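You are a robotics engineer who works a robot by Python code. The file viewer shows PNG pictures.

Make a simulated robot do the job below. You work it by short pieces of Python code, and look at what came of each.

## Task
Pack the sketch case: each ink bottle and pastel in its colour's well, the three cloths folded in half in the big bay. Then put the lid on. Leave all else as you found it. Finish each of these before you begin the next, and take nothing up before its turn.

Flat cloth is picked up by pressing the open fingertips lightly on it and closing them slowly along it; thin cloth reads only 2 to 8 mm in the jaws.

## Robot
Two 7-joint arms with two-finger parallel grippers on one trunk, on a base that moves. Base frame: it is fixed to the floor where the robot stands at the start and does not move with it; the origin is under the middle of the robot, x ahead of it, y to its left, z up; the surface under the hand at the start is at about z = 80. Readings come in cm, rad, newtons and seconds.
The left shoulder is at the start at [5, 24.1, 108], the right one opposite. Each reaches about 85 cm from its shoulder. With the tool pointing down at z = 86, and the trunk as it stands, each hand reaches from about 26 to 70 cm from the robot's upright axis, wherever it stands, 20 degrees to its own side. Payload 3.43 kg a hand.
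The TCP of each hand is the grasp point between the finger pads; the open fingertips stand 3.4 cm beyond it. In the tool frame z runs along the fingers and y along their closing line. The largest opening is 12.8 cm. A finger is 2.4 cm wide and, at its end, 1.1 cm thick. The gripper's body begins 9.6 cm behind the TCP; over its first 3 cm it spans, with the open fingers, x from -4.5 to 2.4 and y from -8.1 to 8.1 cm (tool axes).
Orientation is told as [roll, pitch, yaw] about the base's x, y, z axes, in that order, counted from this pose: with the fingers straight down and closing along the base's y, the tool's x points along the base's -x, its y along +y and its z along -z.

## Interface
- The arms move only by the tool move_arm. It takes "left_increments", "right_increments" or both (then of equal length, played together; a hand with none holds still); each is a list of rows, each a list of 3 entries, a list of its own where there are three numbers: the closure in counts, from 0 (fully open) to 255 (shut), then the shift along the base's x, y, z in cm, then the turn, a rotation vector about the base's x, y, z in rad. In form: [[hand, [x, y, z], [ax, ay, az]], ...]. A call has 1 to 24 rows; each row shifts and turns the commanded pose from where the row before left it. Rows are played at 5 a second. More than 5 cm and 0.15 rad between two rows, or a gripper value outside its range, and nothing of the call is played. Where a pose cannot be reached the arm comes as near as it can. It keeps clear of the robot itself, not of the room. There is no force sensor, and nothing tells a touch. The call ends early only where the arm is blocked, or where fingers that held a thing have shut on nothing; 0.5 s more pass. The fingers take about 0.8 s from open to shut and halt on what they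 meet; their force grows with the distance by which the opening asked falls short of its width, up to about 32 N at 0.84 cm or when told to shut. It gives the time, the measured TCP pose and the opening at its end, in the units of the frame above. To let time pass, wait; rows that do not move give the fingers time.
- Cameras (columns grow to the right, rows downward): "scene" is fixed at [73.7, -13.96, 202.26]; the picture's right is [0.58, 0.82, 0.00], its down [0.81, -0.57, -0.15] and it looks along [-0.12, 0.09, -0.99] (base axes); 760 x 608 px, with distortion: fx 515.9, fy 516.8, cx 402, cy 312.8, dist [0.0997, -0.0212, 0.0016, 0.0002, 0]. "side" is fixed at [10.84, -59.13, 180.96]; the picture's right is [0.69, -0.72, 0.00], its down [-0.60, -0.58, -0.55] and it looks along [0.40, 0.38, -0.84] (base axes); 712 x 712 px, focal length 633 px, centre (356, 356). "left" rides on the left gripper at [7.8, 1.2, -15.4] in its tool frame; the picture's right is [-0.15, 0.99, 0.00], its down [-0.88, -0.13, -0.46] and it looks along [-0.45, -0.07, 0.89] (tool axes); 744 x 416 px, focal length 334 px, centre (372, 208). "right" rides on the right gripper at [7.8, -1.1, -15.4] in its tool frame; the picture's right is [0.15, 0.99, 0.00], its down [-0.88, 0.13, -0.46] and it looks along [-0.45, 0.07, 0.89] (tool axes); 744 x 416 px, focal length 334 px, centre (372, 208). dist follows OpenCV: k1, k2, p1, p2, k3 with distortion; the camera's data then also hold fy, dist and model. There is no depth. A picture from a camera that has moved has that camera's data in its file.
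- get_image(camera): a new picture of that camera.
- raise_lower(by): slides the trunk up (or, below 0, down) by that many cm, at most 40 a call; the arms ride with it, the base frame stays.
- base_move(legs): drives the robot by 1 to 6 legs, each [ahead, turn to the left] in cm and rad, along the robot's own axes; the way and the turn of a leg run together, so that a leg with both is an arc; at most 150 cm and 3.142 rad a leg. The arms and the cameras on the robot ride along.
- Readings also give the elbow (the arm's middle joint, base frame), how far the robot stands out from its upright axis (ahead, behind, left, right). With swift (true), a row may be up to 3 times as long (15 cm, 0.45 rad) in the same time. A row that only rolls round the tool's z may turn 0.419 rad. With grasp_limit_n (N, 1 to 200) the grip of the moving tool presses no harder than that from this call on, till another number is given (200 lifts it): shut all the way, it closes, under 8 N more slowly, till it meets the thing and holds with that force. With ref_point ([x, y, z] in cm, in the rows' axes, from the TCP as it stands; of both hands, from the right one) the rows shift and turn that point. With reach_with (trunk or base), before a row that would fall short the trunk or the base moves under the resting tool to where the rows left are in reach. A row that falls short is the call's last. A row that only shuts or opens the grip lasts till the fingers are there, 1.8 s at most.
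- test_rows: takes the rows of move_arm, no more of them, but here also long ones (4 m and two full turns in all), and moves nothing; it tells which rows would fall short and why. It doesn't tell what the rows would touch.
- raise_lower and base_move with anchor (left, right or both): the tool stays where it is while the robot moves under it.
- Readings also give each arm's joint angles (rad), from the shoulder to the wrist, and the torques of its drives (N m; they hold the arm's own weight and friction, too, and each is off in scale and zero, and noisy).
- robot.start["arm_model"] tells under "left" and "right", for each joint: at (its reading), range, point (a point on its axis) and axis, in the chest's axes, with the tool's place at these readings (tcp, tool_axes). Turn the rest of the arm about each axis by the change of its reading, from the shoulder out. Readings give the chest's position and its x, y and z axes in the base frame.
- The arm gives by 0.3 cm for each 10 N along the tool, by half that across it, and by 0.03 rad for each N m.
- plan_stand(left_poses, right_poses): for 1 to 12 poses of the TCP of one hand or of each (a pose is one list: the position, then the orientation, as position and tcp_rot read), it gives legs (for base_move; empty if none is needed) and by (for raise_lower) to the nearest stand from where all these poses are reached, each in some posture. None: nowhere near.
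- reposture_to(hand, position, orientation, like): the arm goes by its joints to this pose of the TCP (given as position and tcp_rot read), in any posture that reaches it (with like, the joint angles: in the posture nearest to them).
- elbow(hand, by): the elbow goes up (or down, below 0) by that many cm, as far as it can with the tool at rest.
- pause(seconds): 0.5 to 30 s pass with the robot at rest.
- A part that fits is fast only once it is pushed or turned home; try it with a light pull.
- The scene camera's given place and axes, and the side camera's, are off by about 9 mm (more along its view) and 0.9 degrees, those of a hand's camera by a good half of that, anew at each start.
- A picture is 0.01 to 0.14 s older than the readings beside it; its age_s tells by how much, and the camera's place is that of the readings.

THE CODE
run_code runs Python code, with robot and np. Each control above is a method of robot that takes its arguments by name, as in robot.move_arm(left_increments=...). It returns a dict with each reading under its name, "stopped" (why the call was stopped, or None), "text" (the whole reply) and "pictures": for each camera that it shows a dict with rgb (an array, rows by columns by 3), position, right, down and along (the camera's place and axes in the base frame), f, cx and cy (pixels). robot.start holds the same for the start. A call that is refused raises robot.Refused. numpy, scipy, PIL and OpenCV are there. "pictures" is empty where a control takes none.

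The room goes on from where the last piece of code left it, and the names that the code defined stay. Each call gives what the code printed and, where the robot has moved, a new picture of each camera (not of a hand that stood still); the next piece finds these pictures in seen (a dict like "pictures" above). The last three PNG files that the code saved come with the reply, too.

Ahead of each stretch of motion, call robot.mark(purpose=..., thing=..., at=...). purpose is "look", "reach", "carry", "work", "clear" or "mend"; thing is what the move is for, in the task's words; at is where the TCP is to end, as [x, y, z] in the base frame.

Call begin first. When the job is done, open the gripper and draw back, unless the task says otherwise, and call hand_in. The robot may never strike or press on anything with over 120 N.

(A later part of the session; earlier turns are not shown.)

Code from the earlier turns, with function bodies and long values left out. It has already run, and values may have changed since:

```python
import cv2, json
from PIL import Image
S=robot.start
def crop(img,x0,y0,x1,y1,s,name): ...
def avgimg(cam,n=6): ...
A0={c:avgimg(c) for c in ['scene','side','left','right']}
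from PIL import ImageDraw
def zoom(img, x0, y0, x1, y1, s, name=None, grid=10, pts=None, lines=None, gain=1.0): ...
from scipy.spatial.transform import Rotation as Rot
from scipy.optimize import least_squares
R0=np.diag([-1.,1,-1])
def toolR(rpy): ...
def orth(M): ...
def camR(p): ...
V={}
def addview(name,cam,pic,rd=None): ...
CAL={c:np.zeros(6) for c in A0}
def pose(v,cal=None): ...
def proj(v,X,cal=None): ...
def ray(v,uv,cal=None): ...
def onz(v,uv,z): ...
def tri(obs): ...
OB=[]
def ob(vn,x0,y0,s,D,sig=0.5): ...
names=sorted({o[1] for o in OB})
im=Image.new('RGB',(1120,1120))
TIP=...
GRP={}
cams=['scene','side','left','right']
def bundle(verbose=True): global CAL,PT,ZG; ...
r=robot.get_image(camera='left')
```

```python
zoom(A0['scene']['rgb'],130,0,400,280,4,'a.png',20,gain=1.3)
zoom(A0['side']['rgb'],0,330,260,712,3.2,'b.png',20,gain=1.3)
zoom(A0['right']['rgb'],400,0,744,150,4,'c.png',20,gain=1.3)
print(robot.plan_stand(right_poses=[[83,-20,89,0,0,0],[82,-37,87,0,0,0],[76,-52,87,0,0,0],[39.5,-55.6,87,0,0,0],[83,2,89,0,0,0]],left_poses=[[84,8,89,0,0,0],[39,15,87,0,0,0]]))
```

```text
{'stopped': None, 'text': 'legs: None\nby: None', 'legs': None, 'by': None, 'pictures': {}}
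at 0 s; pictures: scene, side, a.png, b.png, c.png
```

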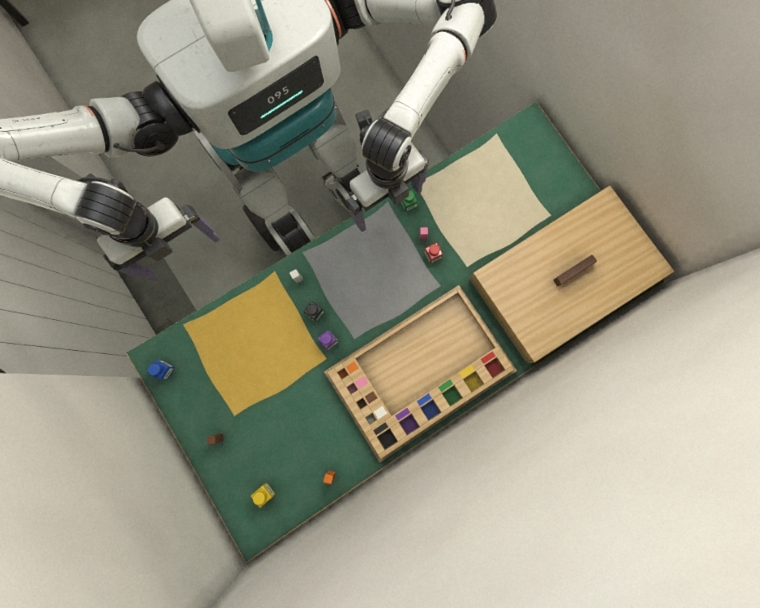

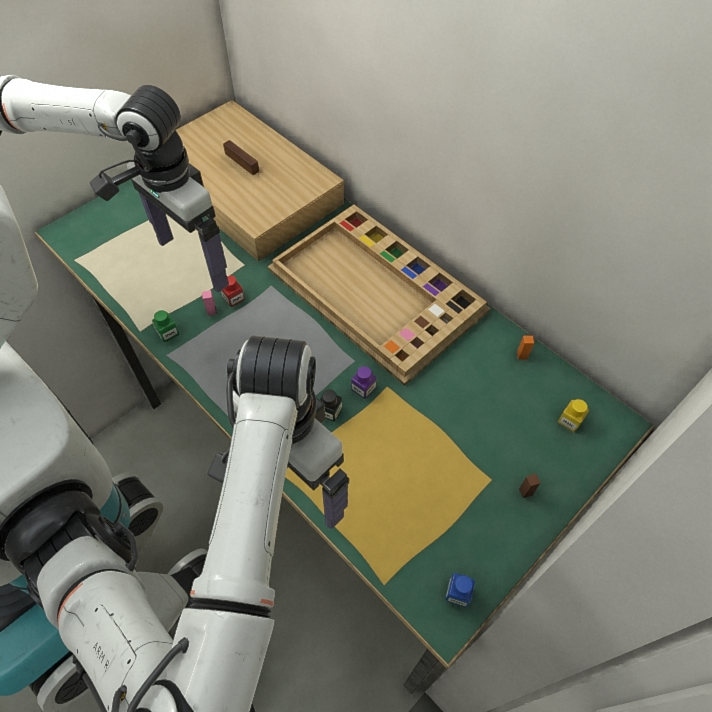

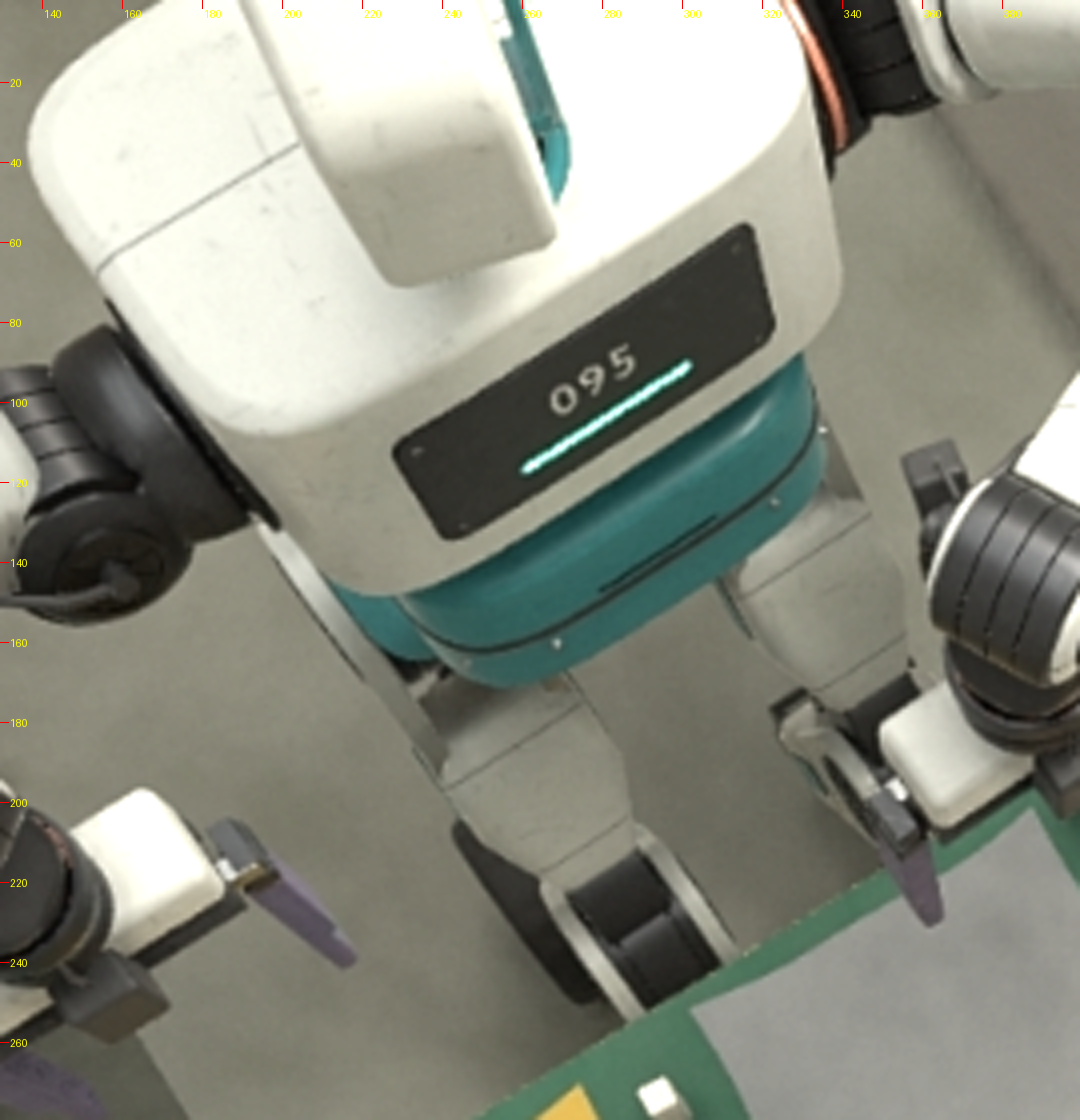

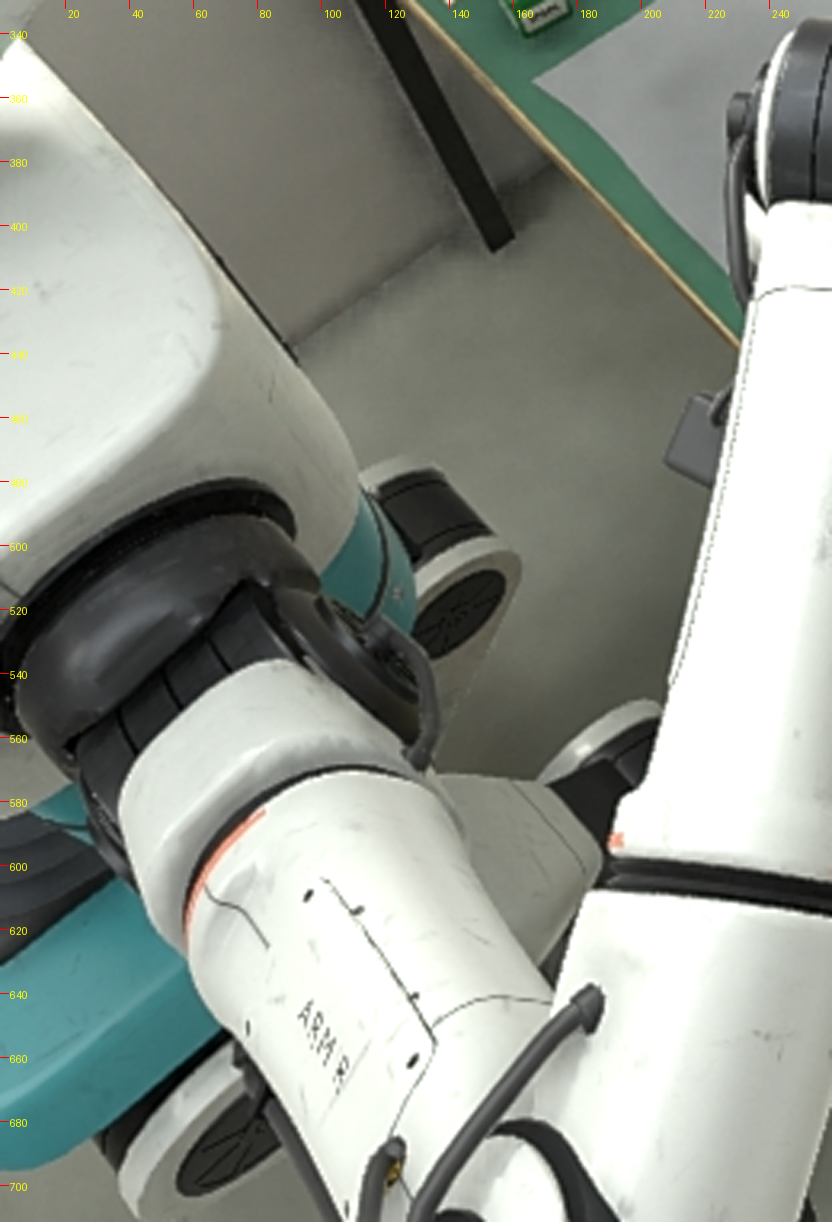

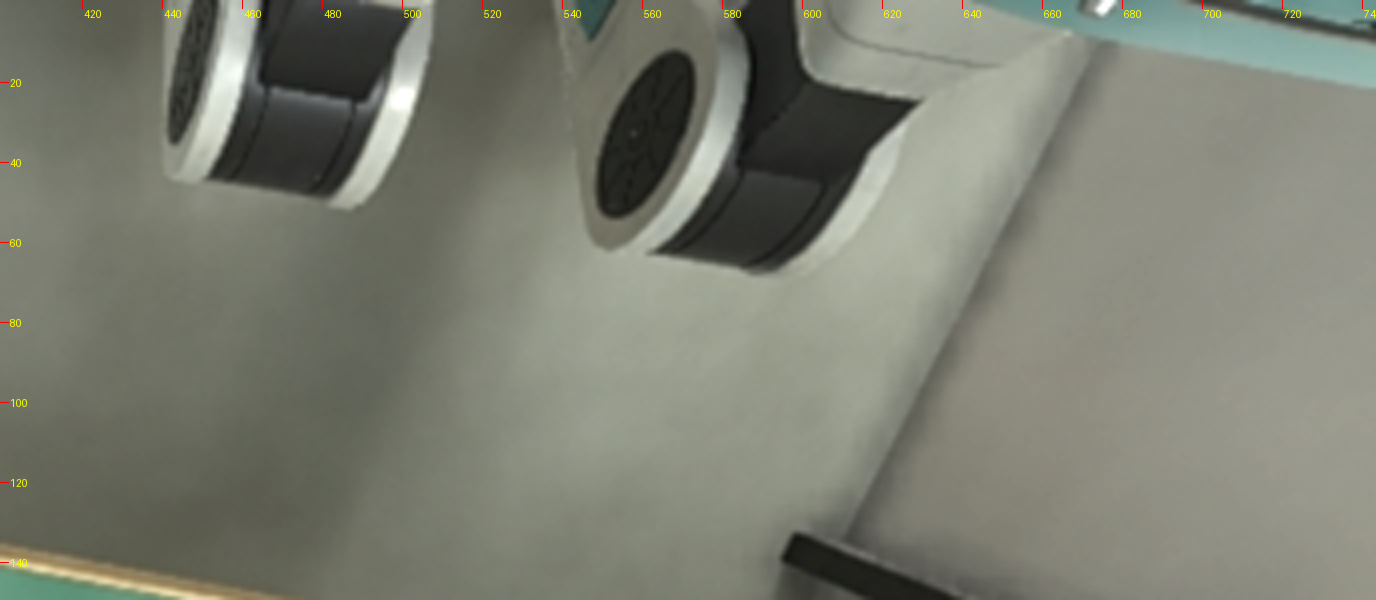

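```python
for c in ['left','right']:
    v=V[c+'0']
MOUNT={'left':(np.array([7.8,1.17,-15.4]),orth(np.array([[-0.1463,0.9892,0],[-0.8804,-0.1302,-0.456],[-0.451,-0.0667,0.89]]).T)),
       'right':(np.array([7.8,-1.13,-15.4]),orth(np.array([[0.1463,0.9892,0],[-0.8804,0.1302,-0.456],[-0.451,0.0667,0.89]]).T))}
def addview(name,cam,pic,rd=None):
    v=dict(cam=cam,pic=pic,rgb=pic['rgb'],C=np.array(pic['position'],float),Rc=camR(pic))
    if rd is not None and cam in('left','right'):
        v['tcp']=np.array(rd[cam+'_position'],float); v['Rt']=toolR(rd[cam+'_tcp_rot']); v['gap']=rd[cam+'_finger_gap']
        v['Ctold']=v['C']; v['Rtold']=v['Rc']
        v['C']=v['tcp']+v['Rt']@MOUNT[cam][0]; v['Rc']=v['Rt']@MOUNT[cam][1]
    V[name]=v; return v
for c in A0: addview(c+'0',c,A0[c],S)
bundle(False); print(ZG)
def chk(obs):
    X=tri(obs); return X,[ (proj(V[a],X)-b).round(1) for a,b in obs]
print('screw R',chk([('scene0',(268.8,160.3)),('side0',(123.3,515.1))]))
print('screw L',chk([('scene0',(323.3,125)),('right0',(674.5,1))]))
print('screw R',chk([('scene0',(268.8,160.3)),('right0',(674.5,1))]))
print('knee hub',chk([('side0',(143,520.5)),('right0',(557.7,32.8))]))
for z in (70,75,80,85,90): print(z,onz(V['scene0'],(290,155.5),z),onz(V['side0'],(129.5,515),z))
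for z in (90,95,100,105,110): print('chest',z,onz(V['scene0'],(287.5,121),z), onz(V['scene0'],(277.5,104),z))
def rect(v,xr,yr,z,ppc=20,name=None,gain=1.0,pts=None,lines=None,grid=5):
    # top view: image up = +x, image left = +y
    xs=np.arange(xr[1],xr[0],-1/ppc); ys=np.arange(yr[1],yr[0],-1/ppc)
    Yg,Xg=np.meshgrid(ys,xs); P=np.c_[Xg.ravel(),Yg.ravel(),np.full(Xg.size,z)]
    uv=proj(v,P).astype(np.float32).reshape(len(xs),len(ys),2)
    a=cv2.remap(v['rgb'],uv[...,0],uv[...,1],cv2.INTER_CUBIC)
    im=Image.fromarray(np.clip(a*float(gain),0,255).astype(np.uint8)); d=ImageDraw.Draw(im)
    f=lambda p:((yr[1]-p[1])*ppc,(xr[1]-p[0])*ppc)
    if grid:
        for x in np.arange(np.ceil(xr[0]/grid)*grid,xr[1],grid):
            Y=(xr[1]-x)*ppc; d.line([(0,Y),(8,Y)],fill=(255,0,0)); d.text((10,Y-5),'%g'%x,fill=(255,255,0))
        for y in np.arange(np.ceil(yr[0]/grid)*grid,yr[1],grid):
            X=(yr[1]-y)*ppc; d.line([(X,0),(X,8)],fill=(255,0,0)); d.text((X+2,8),'%g'%y,fill=(255,255,0))
    for p in (pts if pts is not None else []):
        X,Y=f(p); d.line([(X-5,Y),(X+5,Y)],fill=(255,0,255)); d.line([(X,Y-5),(X,Y+5)],fill=(255,0,255))
    for L in (lines if lines is not None else []): d.line([f(p) for p in L],fill=(0,255,255))
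    if name: im.save(name)
    return im
print('case',chk([('scene0',(310+387/5-.5,270+845/5-.5)),('side0',(255+1043/5-.5,190+547/5-.5))]))
print('case',chk([('scene0',(310+924/5-.5,270+487/5-.5)),('side0',(255+507/5-.5,190+147/5-.5))]))
print('case',chk([('scene0',(310+211/5-.5,270+486/5-.5)),('side0',(255+684/5-.5,190+784/5-.5))]))
rect(V['scene0'],(60,91),(-29,15),82.7,28,'a.png');rect(V['side0'],(60,91),(-29,15),82.7,28,'b.png');
rect(V['scene0'],(26,92),(-66,60),79.8,12,'c.png');
```

```text
{'cap': np.float64(85.39303905147489), 'cloth': np.float64(79.88807453178815), 'lid': np.float64(86.46091586787001), 'pastel': np.float64(85.24689680375424), 'table': np.float64(79.51296998835386)}
screw R (array([11.  , -8.25, 80.51]), [array([-0.7,  4.7]), array([-7.4, -1.2])])
screw L (array([ 7.18,  9.46, 68.33]), [array([ 1.8, 13.2]), array([ 30. , -21.5])])
screw R (array([13.93, -7.83, 87.77]), [array([0.1, 0.3]), array([ 0.9, -0.7])])
knee hub (array([13.85,  5.73, 41.48]), [array([0.8, 1.3]), array([1.5, 0.5])])
70 [ 6.71 -1.43 70.  ] [12.45 -4.78 70.  ]
75 [ 9.22 -1.89 75.  ] [12.42 -7.25 75.  ]
80 [11.74 -2.35 80.  ] [12.4  -9.71 80.  ]
85 [14.26 -2.81 85.  ] [ 12.37 -12.18  85.  ]
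90 [16.78 -3.27 90.  ] [ 12.35 -14.65  90.  ]
chest 90 [ 9.56  0.92 90.  ] [ 4.85  1.33 90.  ]
chest 95 [12.39  0.28 95.  ] [ 7.89  0.67 95.  ]
chest 100 [ 15.22  -0.37 100.  ] [ 10.93   0.01 100.  ]
chest 105 [ 18.06  -1.01 105.  ] [ 13.97  -0.66 105.  ]
chest 110 [ 20.89  -1.65 110.  ] [ 17.    -1.32 110.  ]
case (array([ 82.58, -22.16,  82.85]), [array([-0.1,  0.2]), array([-0.2, -0. ])])
case (array([83.74,  7.68, 82.93]), [array([-0. ,  0.1]), array([-0.1, -0. ])])
case (array([ 64.51, -19.56,  82.99]), [array([-0. ,  0.1]), array([-0.1, -0. ])])
at 0 s; pictures: a.png, b.png, c.png
```

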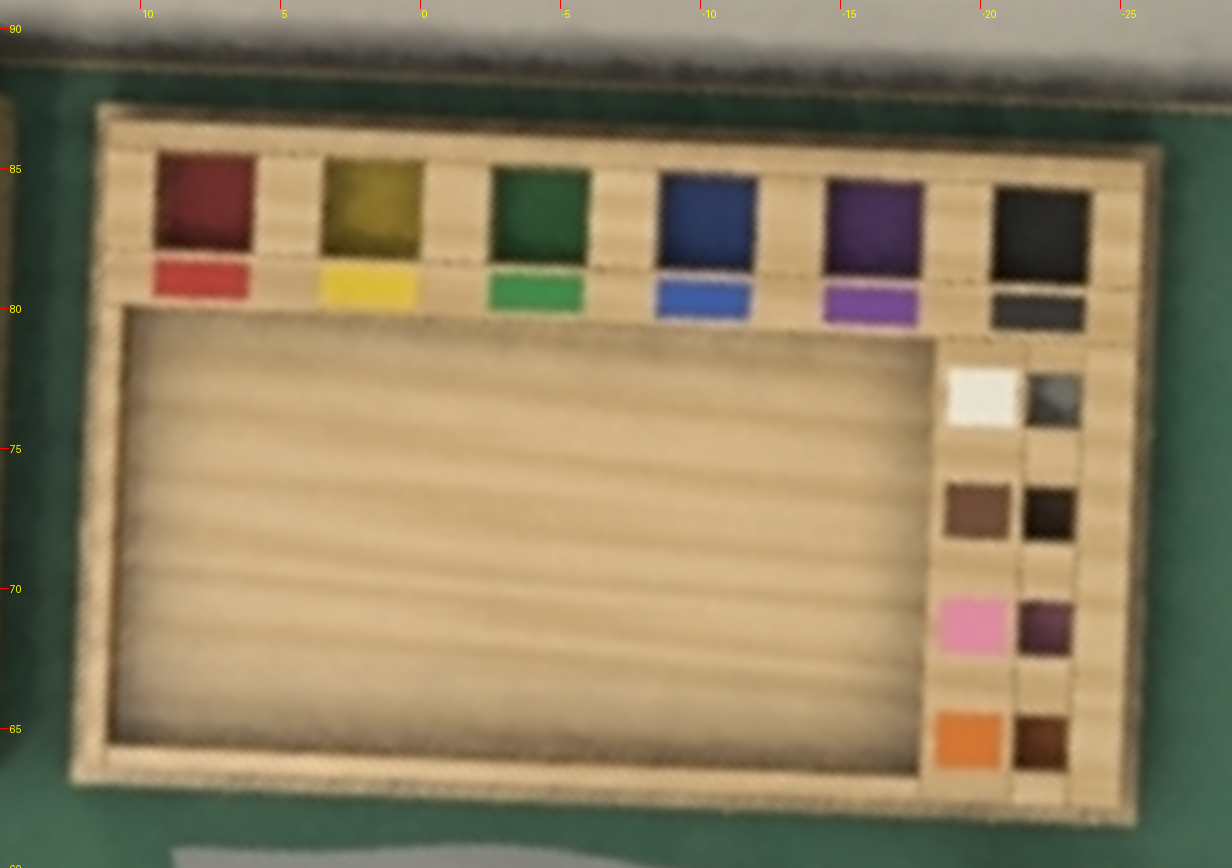

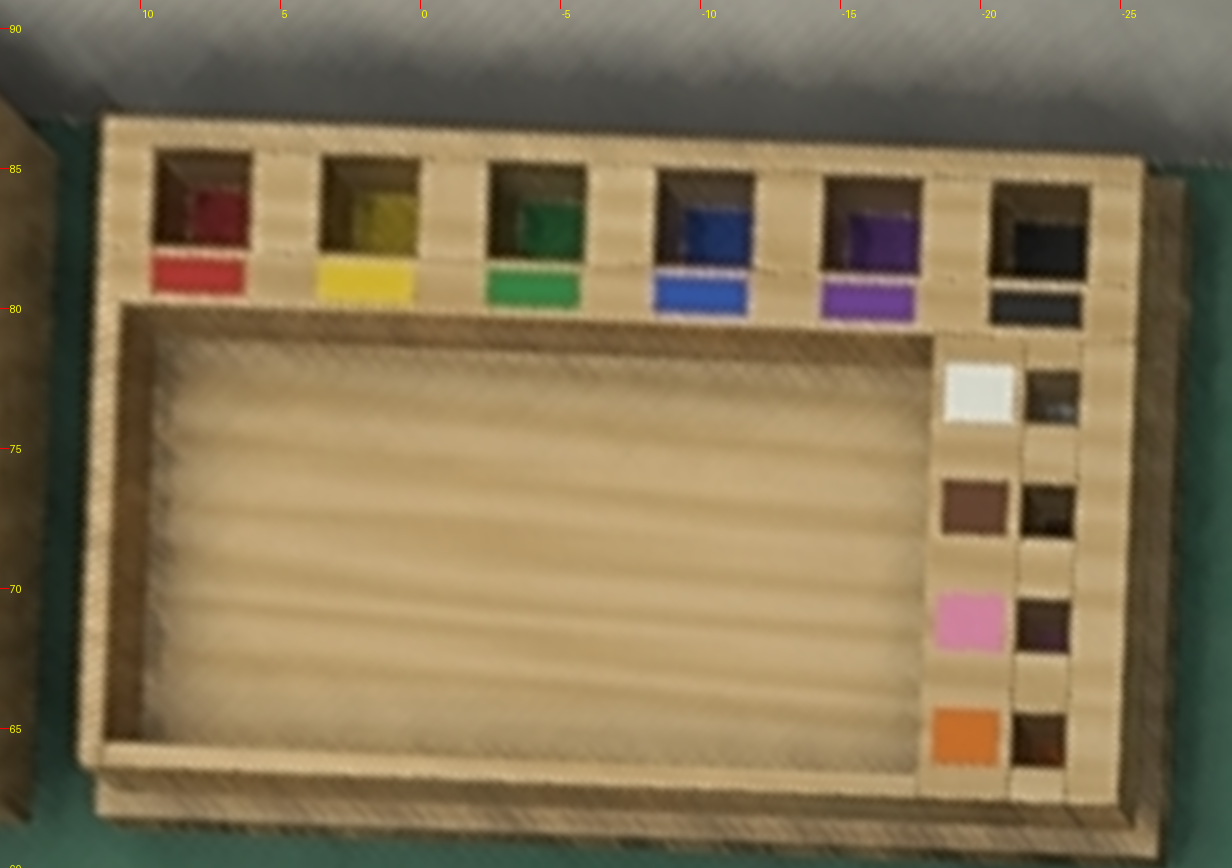

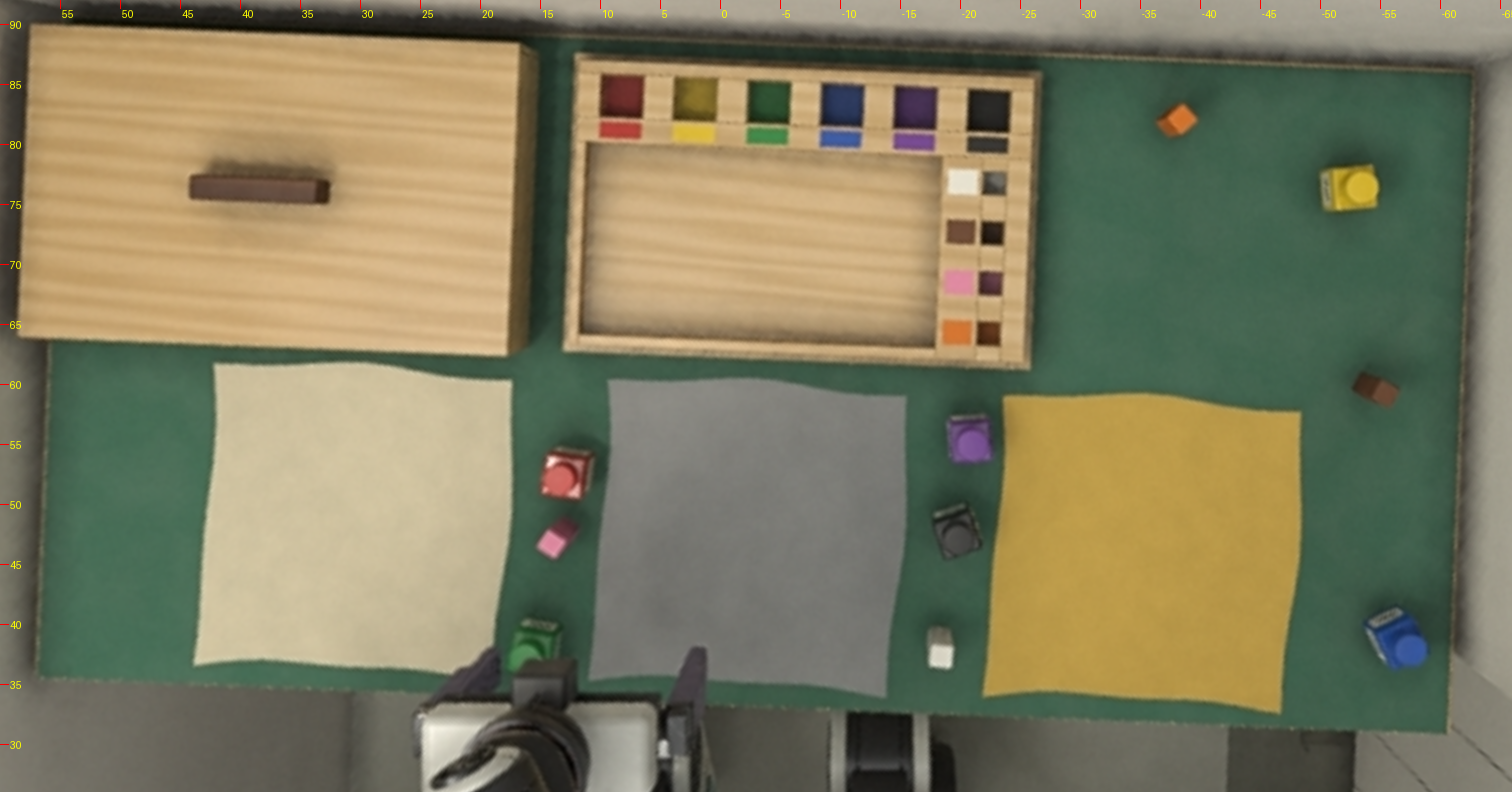

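```python
sc,sd=V['scene0'],V['side0']
print('left wall floor',onz(sd,[(90,438),(173,379)],0), onz(sc,[(130+905/4,100/4),(130+1078/4,335/4)],0))
print('right floor line',onz(sc,[(110+35/4,230+160/4),(110+183/4,230+415/4),(110+215/4,230+115/4),(110+345/4,230+318/4)],0))
zoom(sc['rgb'],0,0,260,608,2.2,'a.png',40,gain=1.3)
def sheet(items,name,cols=5,sz=280,half=None,gain=1.3,lines=None):
    rows=(len(items)+cols-1)//cols
    im=Image.new('RGB',(cols*sz,rows*sz))
    for i,it in enumerate(items):
        v,X=it[0],it[1]; L=it[2] if len(it)>2 else None
        c=proj(v,X); C,_=pose(v); h=int(np.ceil((half or 4.2)*v['pic']['f']/np.linalg.norm(X-C)))
        s=sz/(2*h)
        x0,y0=int(round(c[0]))-h,int(round(c[1]))-h
        pad=cv2.copyMakeBorder(v['rgb'],400,400,400,400,cv2.BORDER_CONSTANT)
        try: t=zoom(pad,x0+400,y0+400,x0+400+2*h,y0+400+2*h,s,None,0,gain=gain,lines=None if L is None else [proj(v,np.array(l))+400 for l in L])
        except Exception as e: continue
        im.paste(t,((i%cols)*sz,(i//cols)*sz))
    im.save(name)
its=[]
for n in ['green','red','pink','black','purple','blue','white']:
    for vn in ['scene0','side0','left0','right0']: its.append((V[vn],PT[n]-[0,0,2.7]))
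sheet(its[:16],'b.png',4,330); 
for n in ['yellow','brown','orange']:
    for vn in ['scene0','side0']: its.append((V[vn],PT[n]-[0,0,2.7]))
sheet(its[16:],'c.png',4,300)
```

```text
left wall floor [[18.86 59.    0.  ]
 [49.9  57.57  0.  ]] [[-60.    60.12   0.  ]
 [-28.42  60.26   0.  ]]
right floor line [[-26.28 -76.09   0.  ]
 [  3.25 -77.86   0.  ]
 [-20.5  -59.77   0.  ]
 [  3.93 -60.4    0.  ]]
at 0 s; pictures: a.png, b.png, c.png
```

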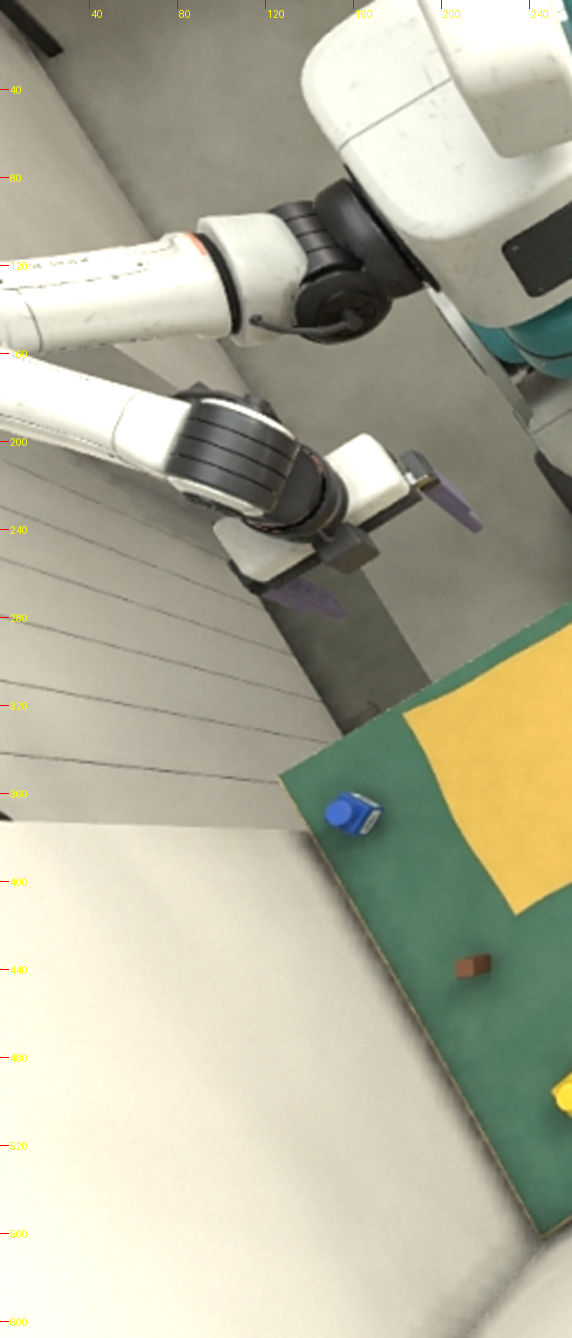

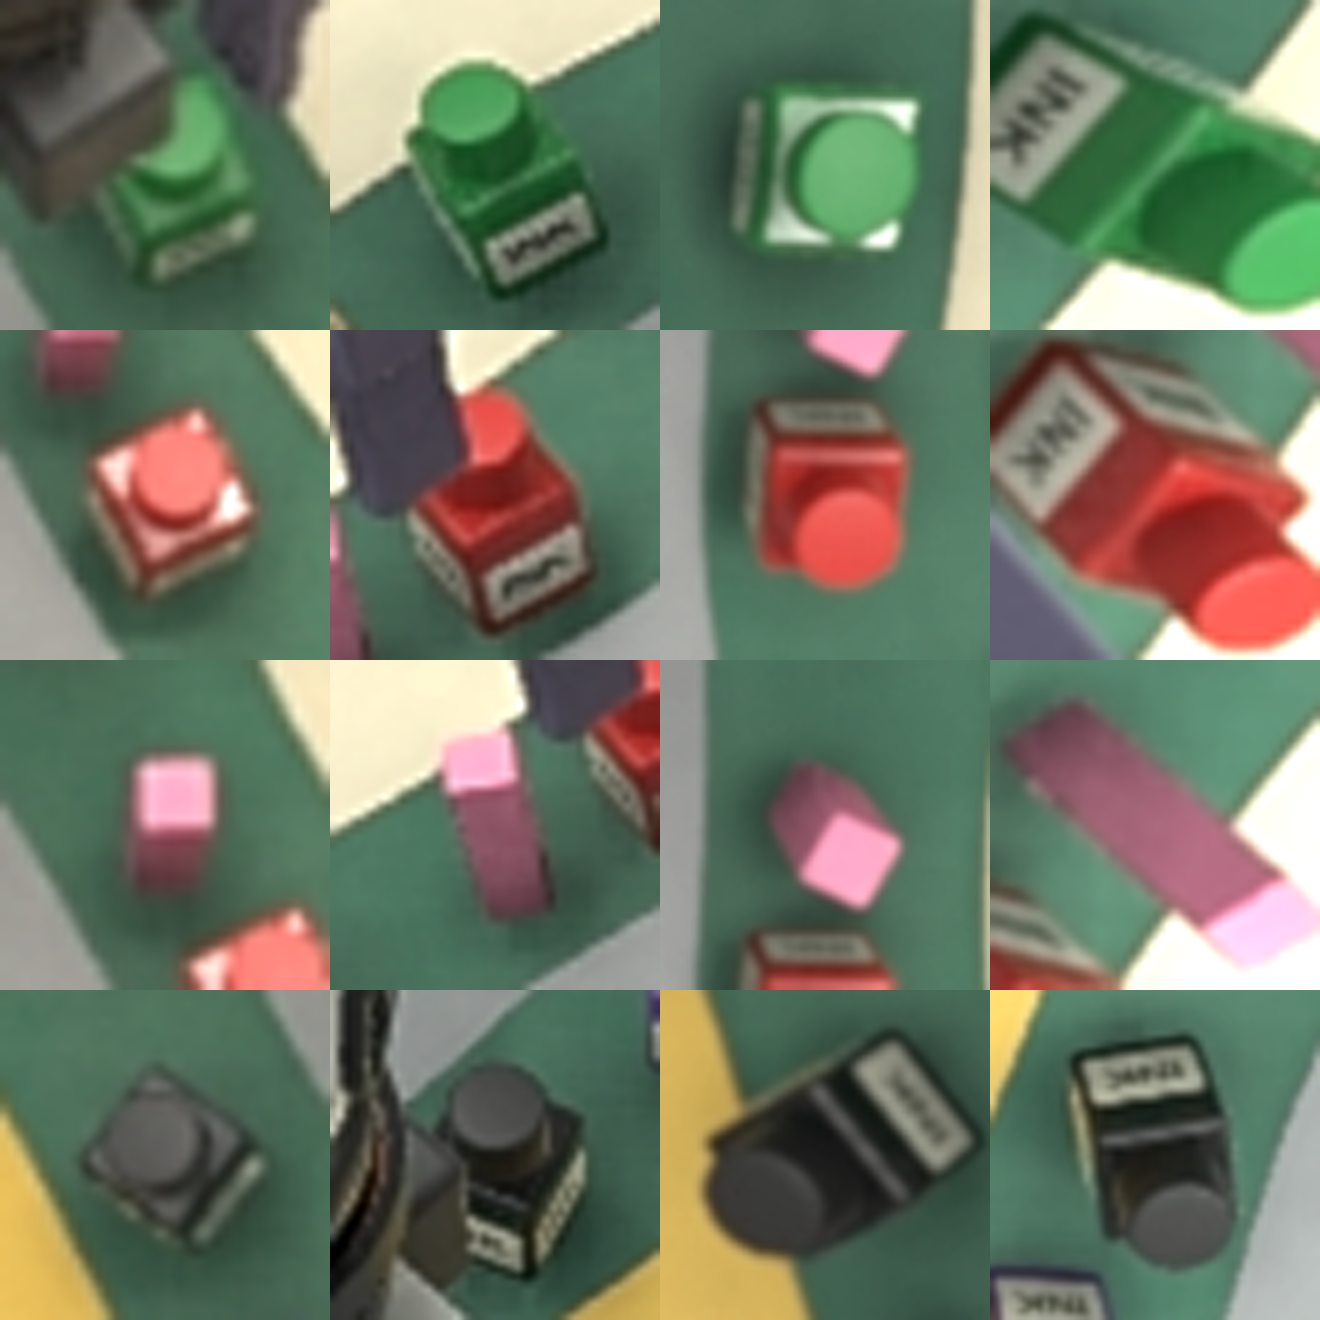

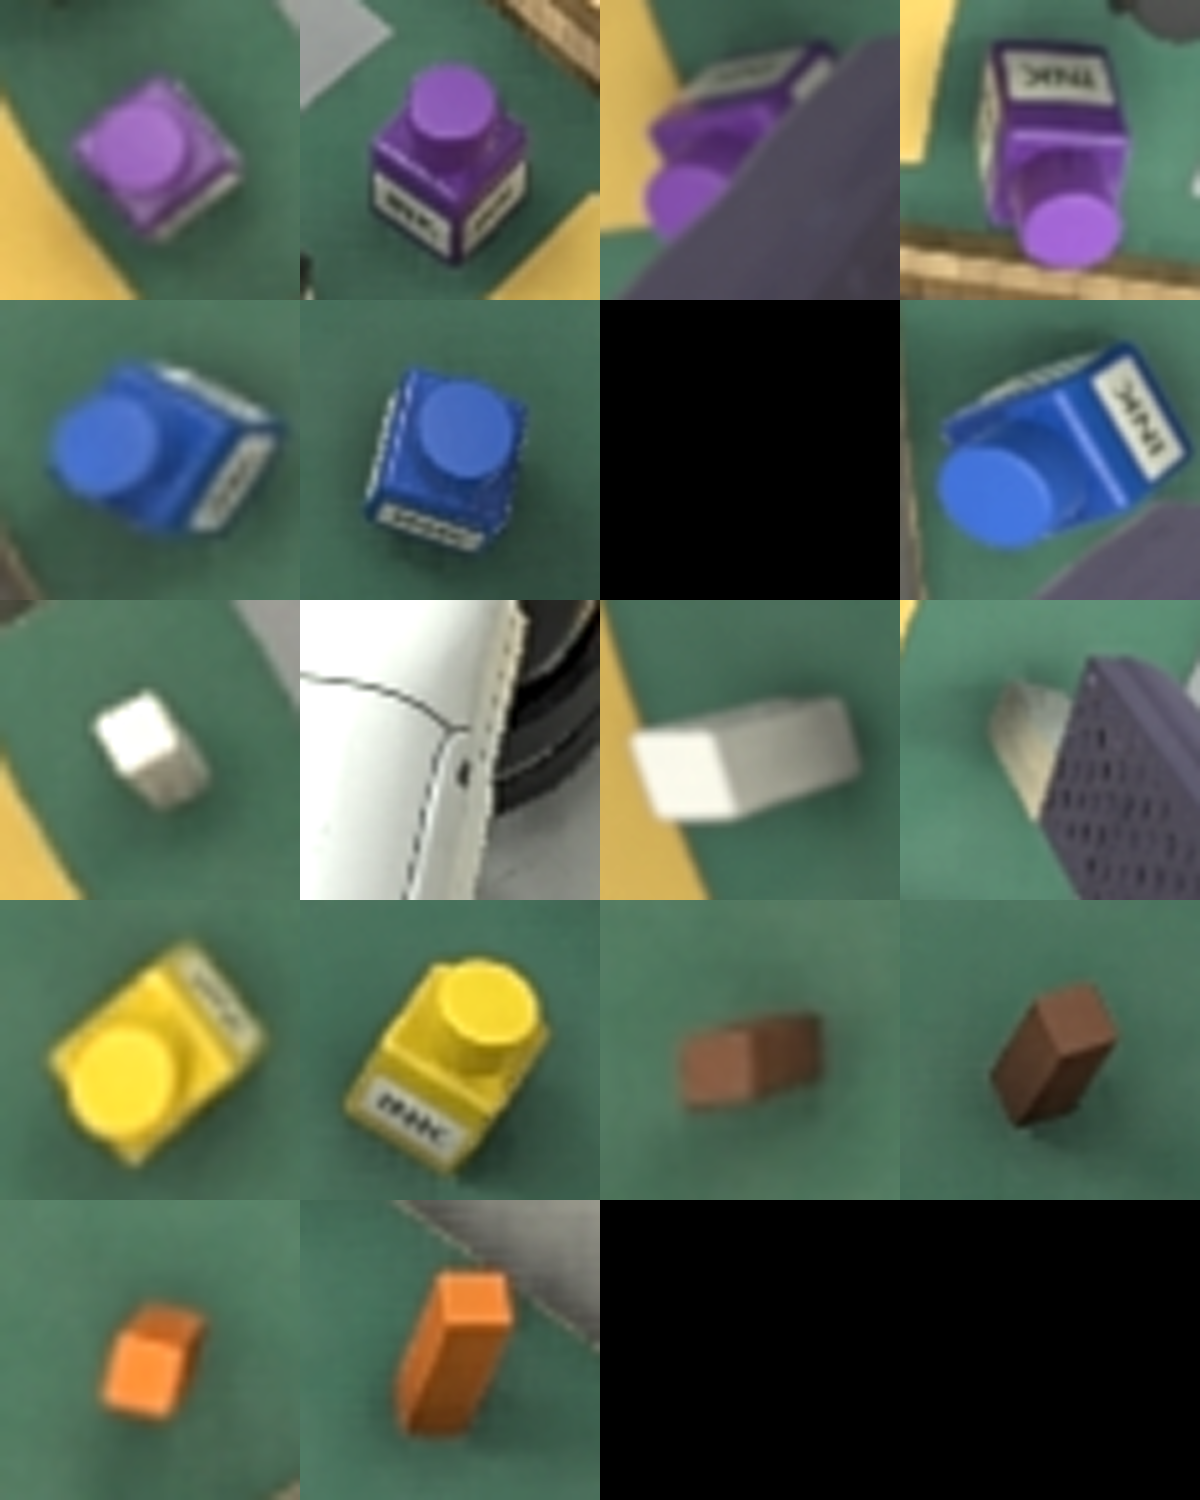

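```python
from scipy.ndimage import map_coordinates, gaussian_filter1d
def Rz(a): return Rot.from_euler('z',a).as_matrix()
def boxsegs(c,R,h,C,mode='all'):
    # visible edges of a box (centre c, axes R, half sizes h); mode 'sil' only outline (+ top face for 'top')
    q=R.T@(C-c); vis={(a,s):s*q[a]>h[a] for a in range(3) for s in(-1,1)}
    out=[]
    for a in range(3):
        b,d=[i for i in range(3) if i!=a]
        for sb in(-1,1):
            for sd_ in(-1,1):
                n=int(vis[(b,sb)])+int(vis[(d,sd_)])
                if n==1 or (n==2 and (mode=='all' or (mode=='top' and d==2 and sd_==1))):
                    p=np.zeros(3);p[b]=sb*h[b];p[d]=sd_*h[d];e=np.zeros(3);e[a]=h[a]
                    out.append((p-e,p+e))
    return out
def sample(segs,step,trim=0.18):
    P=[];T=[]
    for a,b in segs:
        a=np.array(a,float);b=np.array(b,float);L=np.linalg.norm(b-a); n=max(2,int(L/step)); tr=min(trim/L*1.6,0.3)
        for t in np.linspace(tr,1-tr,n): P.append(a+t*(b-a));T.append((b-a)/L)
    return np.array(P),np.array(T)
def findedge(v,P,T,r=2.5,img=None):
    uv=proj(v,P); t=proj(v,P+0.05*T)-uv; t/=np.linalg.norm(t,axis=1)[:,None]+1e-9; n=np.c_[-t[:,1],t[:,0]]
    s=np.arange(-r-1.5,r+1.501,0.25)
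    img=v['rgb'].astype(np.float32) if img is None else img
    prof=0
    for o in(-0.7,0,0.7):
        q=uv[:,None,:]+s[None,:,None]*n[:,None,:]+o*t[:,None,:]
        prof=prof+cv2.remap(img,q[...,0].astype(np.float32),q[...,1].astype(np.float32),cv2.INTER_CUBIC)/3
    g=np.linalg.norm(gaussian_filter1d(prof,2,axis=1,order=1),axis=2)*4
    w=g*np.exp(-0.5*(s/(r*0.8))**2)
    loc=np.zeros_like(g,bool); loc[:,1:-1]=(g[:,1:-1]>=g[:,:-2])&(g[:,1:-1]>=g[:,2:])&(np.abs(s[1:-1])<=r)
    k=np.argmax(w*loc,1); i=np.arange(len(P)); ok=loc[i,k]; k=np.clip(k,1,len(s)-2)
    a,b,c=g[i,k-1],g[i,k],g[i,k+1]; d=np.clip(0.5*(a-c)/np.minimum(a-2*b+c,-1e-6),-1,1)
    H,W=v['rgb'].shape[:2]; ok&=(uv[:,0]>3)&(uv[:,0]<W-4)&(uv[:,1]>3)&(uv[:,1]<H-4)&(b>3)
    return uv+n*(s[k]+0.25*d)[:,None],n,ok,b
DIM=dict(a=3.2,h=3.6,r=1.25,H=5.7,pa=1.65,pH=5.6,z0=79.7)
BOT=['red','yellow','green','blue','purple','black']; PAS=['white','brown','pink','orange']
def objpts(n,c,R,C,D=None):
    # edge samples in unit coordinates; returns function of dims
    D=D or DIM
    if n in PAS:
        h=np.array([D['pa']/2,D['pa']/2,D['pH']/2]); sg=boxsegs(c+R@[0,0,h[2]],R,h,C,'all')
        P,T=sample(sg,0.25); U=P/h
        return (lambda D:(U+[0,0,1])*[D['pa']/2,D['pa']/2,D['pH']/2]),T
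    h=np.array([D['a']/2,D['a']/2,D['h']/2]); sg=boxsegs(c+R@[0,0,h[2]],R,h,C,'sil')
    P,T=sample(sg,0.25,0.25); q=R.T@(C-c); Pw=P+[0,0,h[2]]; keep=np.ones(len(P),bool)
    for z in np.linspace(D['h'],D['H'],8):
        I=Pw+(q-Pw)*((z-Pw[:,2])/(q[2]-Pw[:,2]))[:,None]; keep&=np.hypot(I[:,0],I[:,1])>D['r']+0.25
    U=(P/h)[keep];T=T[keep]; an=np.linspace(0,2*np.pi,32,endpoint=False)
    return (lambda D:np.r_[(U+[0,0,1])*[D['a']/2,D['a']/2,D['h']/2],np.c_[D['r']*np.cos(an),D['r']*np.sin(an),np.full(32,D['H'])]]),np.r_[T,np.c_[-np.sin(an),np.cos(an),0*an]]
def wire(n,c,R,C):
    D=DIM
    h=np.array([D['pa']/2,D['pa']/2,D['pH']/2]) if n in PAS else np.array([D['a']/2,D['a']/2,D['h']/2])
    cc=c+R@[0,0,h[2]]; L=[[cc+R@a,cc+R@b] for a,b in boxsegs(cc,R,h,C)]
    if n in BOT:
        an=np.linspace(0,2*np.pi,25); L.append([c+R@[D['r']*np.cos(t),D['r']*np.sin(t),D['H']] for t in an])
    return L
OBJ={n:np.r_[PT[n][:2],np.radians(y)] for n,y in dict(red=-7,yellow=5,green=-8,blue=27,purple=3,black=15,white=3,brown=-28,pink=-36,orange=40).items()}
OV=dict(red=['scene0','left0','right0'],yellow=['scene0','side0'],green=['side0','left0','right0'],blue=['scene0','side0','right0'],purple=['scene0','side0','right0'],black=['scene0','left0','right0'],white=['scene0','left0'],brown=['scene0','side0'],pink=['scene0','side0','left0','right0'],orange=['scene0','side0'])
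def fitobjs(ns,free=(),its=5,r=2.0,OV=OV):
    for it in range(its):
        M=[]
        for n in ns:
            o=OBJ[n];c=np.r_[o[:2],DIM['z0']];R=Rz(o[2])
            for vn in OV[n]:
                v=V[vn]; f,T=objpts(n,c,R,pose(v)[0]); e,nn,ok,g=findedge(v,c+f(DIM)@R.T,T@R.T,r); M.append((n,v,f,e,nn,ok))
        def res(x):
            D=dict(DIM);D.update(zip(free,x[3*len(ns):])); out=[]
            for n,v,f,e,nn,ok in M:
                o=x[3*ns.index(n):][:3]; out.append((((proj(v,np.r_[o[:2],D['z0']]+f(D)@Rz(o[2]).T)-e)*nn).sum(1))[ok])
            return np.concatenate(out)
        s=least_squares(res,np.r_[np.concatenate([OBJ[n] for n in ns]),[DIM[k] for k in free]],loss='cauchy',f_scale=0.5)
        for i,n in enumerate(ns): OBJ[n]=s.x[3*i:3*i+3]
        DIM.update(zip(free,s.x[3*len(ns):]))
    for n in ns: print(n,OBJ[n][:2],'%.1f'%np.degrees(OBJ[n][2]))
    print({k:round(float(x),2) for k,x in DIM.items()},'med %.2f'%np.median(np.abs(s.fun)))
fitobjs(BOT+PAS,its=4); fitobjs(BOT+PAS,free=list(DIM),its=4,r=1.5)
def showobjs(ns,name,OV=OV,cols=6,sz=250):
    sheet([(V[vn],np.r_[OBJ[n][:2],DIM['z0']+2.8],wire(n,np.r_[OBJ[n][:2],DIM['z0']],Rz(OBJ[n][2]),pose(V[vn])[0])) for n in ns for vn in OV[n]],name,cols,sz)
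showobjs(BOT+PAS,'a.png')
```

```text
red [53.13 12.29] -12.1
yellow [ 76.32 -51.71] 1.2
green [38.86 15.04] -13.6
blue [ 39.51 -55.6 ] 21.5
purple [ 55.91 -20.6 ] 2.0
black [ 48.3  -19.51] 20.5
white [ 38.96 -18.17] -6.6
brown [ 59.87 -53.66] -29.0
pink [47.95 12.85] -34.7
orange [ 81.78 -37.44] 42.3
{'a': 3.2, 'h': 3.6, 'r': 1.25, 'H': 5.7, 'pa': 1.65, 'pH': 5.6, 'z0': 79.7} med 0.36
red [53.08 12.25] -10.2
yellow [ 76.3 -51.7] -0.9
green [38.8  14.96] -12.9
blue [ 39.48 -55.56] 20.1
purple [ 55.84 -20.68] 2.2
black [ 48.23 -19.47] 19.5
white [ 38.98 -18.15] -5.7
brown [ 59.88 -53.66] -28.6
pink [47.96 12.86] -33.2
orange [ 81.79 -37.45] 41.6
{'a': 3.13, 'h': 3.84, 'r': 1.23, 'H': 5.61, 'pa': 1.74, 'pH': 5.38, 'z0': 79.89} med 0.28
at 0 s; pictures: a.png
```

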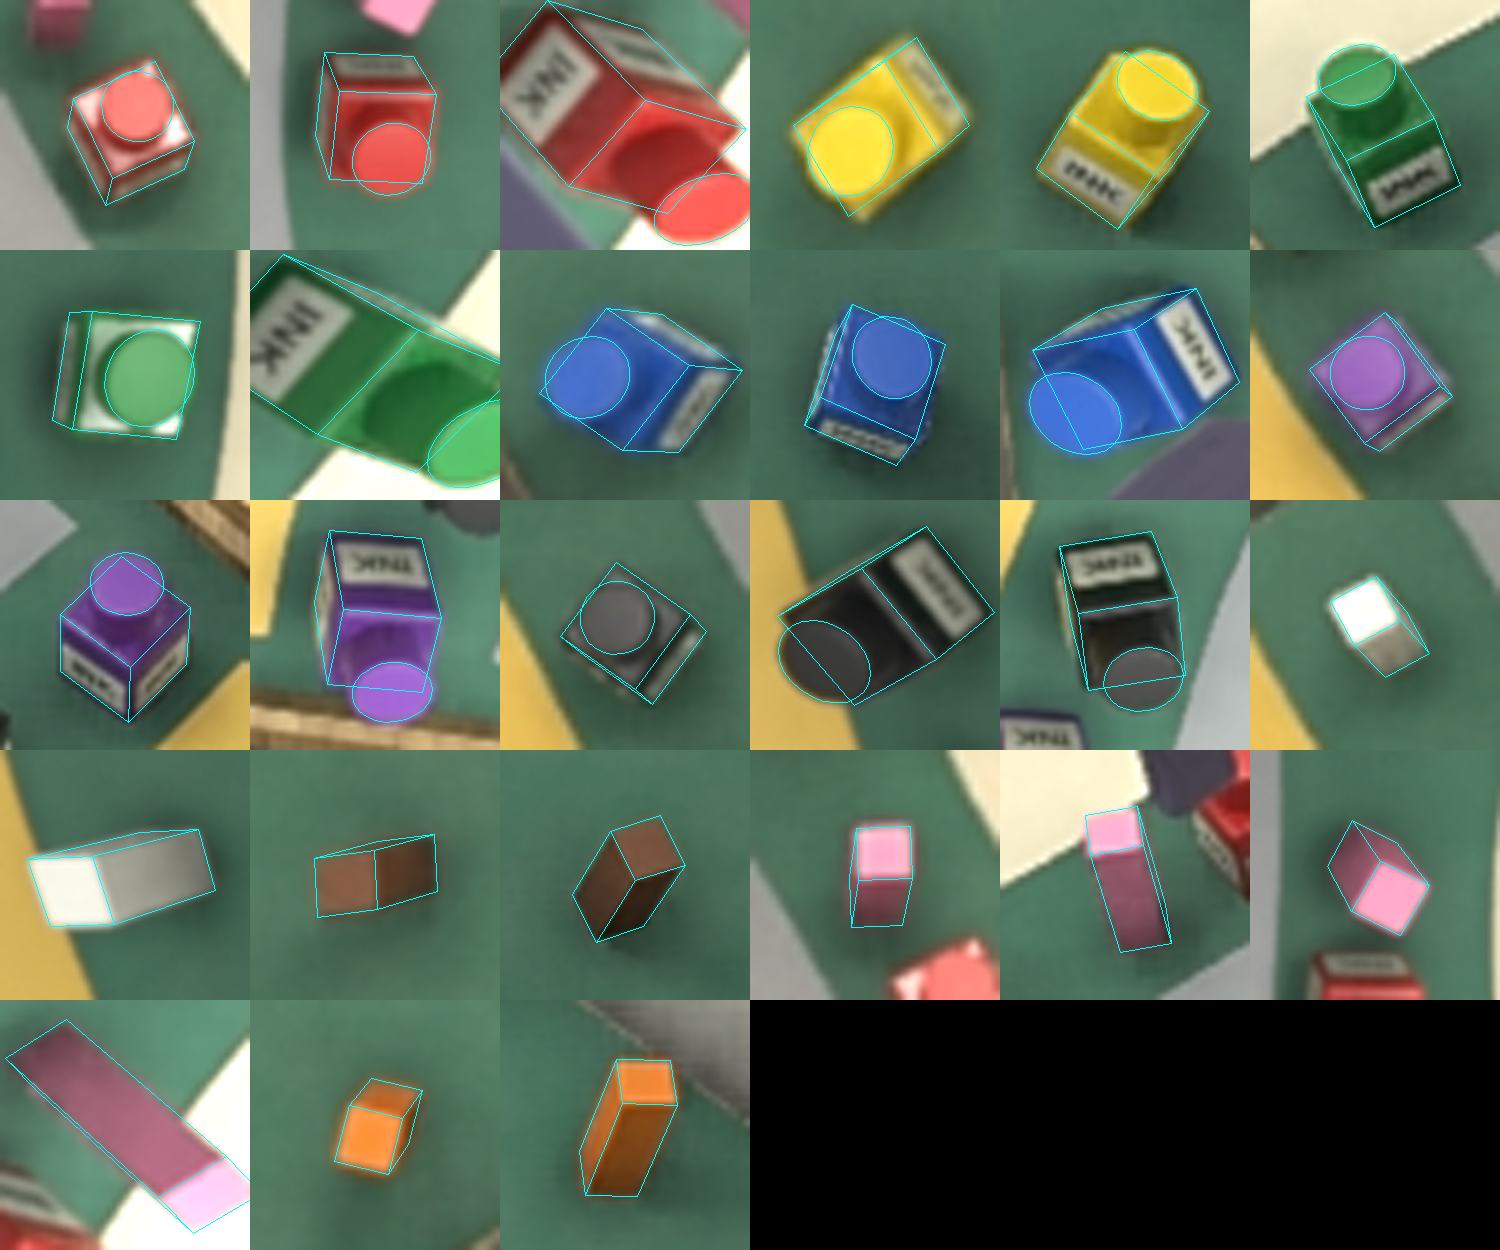

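```python
CS=dict(x=74.55,y=-6.8,z=82.9,yaw=np.radians(-2.3),hu=11.6,hw=18.55,ub=8.65,wb=14.85,pb=5.97,sb=3.55,up=2.9,pp=4.1,wp=-15.6,sp=1.95,
        bu0=-10.6,bu1=4.95,bw0=-11.3,bw1=17.6,qu=5.95,qh=0.65,qw=1.68,rw=-13.05,rhw=1.2,rhu=1.0)
def rectsegs(u,w,hu,hw): 
    c=[(u-hu,w-hw,0),(u+hu,w-hw,0),(u+hu,w+hw,0),(u-hu,w+hw,0)]; return [(c[i],c[(i+1)%4]) for i in range(4)]
def casesegs(c):
    G={}
    G['rim']=rectsegs(0,0,c['hu'],c['hw']); G['bay']=rectsegs((c['bu0']+c['bu1'])/2,(c['bw0']+c['bw1'])/2,(c['bu1']-c['bu0'])/2,(c['bw1']-c['bw0'])/2)
    for i,n in enumerate(BOT):
        G[n]=rectsegs(c['ub'],c['wb']-i*c['pb'],c['sb']/2,c['sb']/2); G['p'+n]=rectsegs(c['qu'],c['wb']-i*c['pb'],c['qh'],c['qw'])
    for i,n in enumerate(PAS):
        G[n]=rectsegs(c['up']-i*c['pp'],c['wp'],c['sp']/2,c['sp']/2); G['p'+n]=rectsegs(c['up']-i*c['pp'],c['rw'],c['rhu'],c['rhw'])
    return G
def c2w(P,c=None):
    c=c or CS; return np.array(P,float)@Rz(c['yaw']).T+[c['x'],c['y'],c['z']]
def well(n,c=None):
    c=c or CS
    return c2w([c['ub'],c['wb']-BOT.index(n)*c['pb'],0] if n in BOT else [c['up']-PAS.index(n)*c['pp'],c['wp'],0],c)
def casesamp(c,keys=None,step=0.5):
    G=casesegs(c); I=[]; SG=[];
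    for k in G:
        for s in G[k]:
            if keys is None or k in keys:
                L=np.linalg.norm(np.subtract(s[1],s[0])); n=max(2,int(L/step/(2 if L>10 else 1))); tr=min(0.35/L,0.3)
                I+=[(len(SG),t) for t in np.linspace(tr,1-tr,n)]
            SG.append(s)
    return np.array([i for i,_ in I]),np.array([t for _,t in I])
def casepts(c,idx,t):
    A=np.array([s for g in casesegs(c).values() for s in g],float)[idx]
    T=A[:,1]-A[:,0]; P=A[:,0]+t[:,None]*T
    return c2w(P,c),(T/np.linalg.norm(T,axis=1)[:,None])@Rz(c['yaw']).T
def fitcase(vns,free,c=None,keys=None,its=4,r=2.0,mask=None):
    c=dict(c or CS); idx,t=casesamp(c,keys)
    for it in range(its):
        P,T=casepts(c,idx,t); M=[]
        for vn in vns:
            e,n,ok,g=findedge(V[vn],P,T,r)
            if mask: ok&=mask(V[vn],P)
            M.append((V[vn],e,n,ok))
        def res(x):
            d=dict(c);d.update(zip(free,x));P,_=casepts(d,idx,t)
            return np.concatenate([((proj(v,P)-e)*n).sum(1)[ok] for v,e,n,ok in M])
        s=least_squares(res,[c[k] for k in free],loss='cauchy',f_scale=0.5); c.update(zip(free,s.x))
    print({k:round(float(np.degrees(c[k]) if k=='yaw' else c[k]),2) for k in free},'med %.2f n %d'%(np.median(np.abs(s.fun)),len(s.fun)))
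    return c
CS=fitcase(['scene0','side0'],['x','y','z','yaw'],r=1.5)
CS=fitcase(['scene0','side0'],list(CS),r=1.2)
def casewire(c=None): return [c2w(s,c) for g in casesegs(c or CS).values() for s in g]
rect(sd,(60,91),(-29,15),CS['z'],28,'a.png',lines=casewire())
for n in BOT+PAS: print(n,well(n))
rect(sd,(60,91),(10,58),86.45,25,'b.png');rect(sc,(60,91),(10,58),86.45,25,'c.png');
```

```text
{'x': 74.47, 'y': -6.86, 'z': 82.89, 'yaw': -2.23} med 0.19 n 1158
{'x': 74.45, 'y': -6.84, 'z': 82.87, 'yaw': -2.27, 'hu': 11.55, 'hw': 18.58, 'ub': 8.76, 'wb': 14.87, 'pb': 5.97, 'sb': 3.52, 'up': 2.9, 'pp': 4.09, 'wp': -15.69, 'sp': 1.95, 'bu0': -10.79, 'bu1': 4.96, 'bw0': -11.44, 'bw1': 17.67, 'qu': 5.97, 'qh': 0.62, 'qw': 1.67, 'rw': -13.09, 'rhw': 1.18, 'rhu': 1.0} med 0.07 n 1144
red [83.8   7.68 82.87]
yellow [83.56  1.71 82.87]
green [83.33 -4.26 82.87]
blue [ 83.09 -10.23  82.87]
purple [ 82.85 -16.2   82.87]
black [ 82.61 -22.17  82.87]
white [ 76.73 -22.63  82.87]
brown [ 72.65 -22.47  82.87]
pink [ 68.56 -22.3   82.87]
orange [ 64.48 -22.14  82.87]
at 0 s; pictures: a.png, b.png, c.png
```

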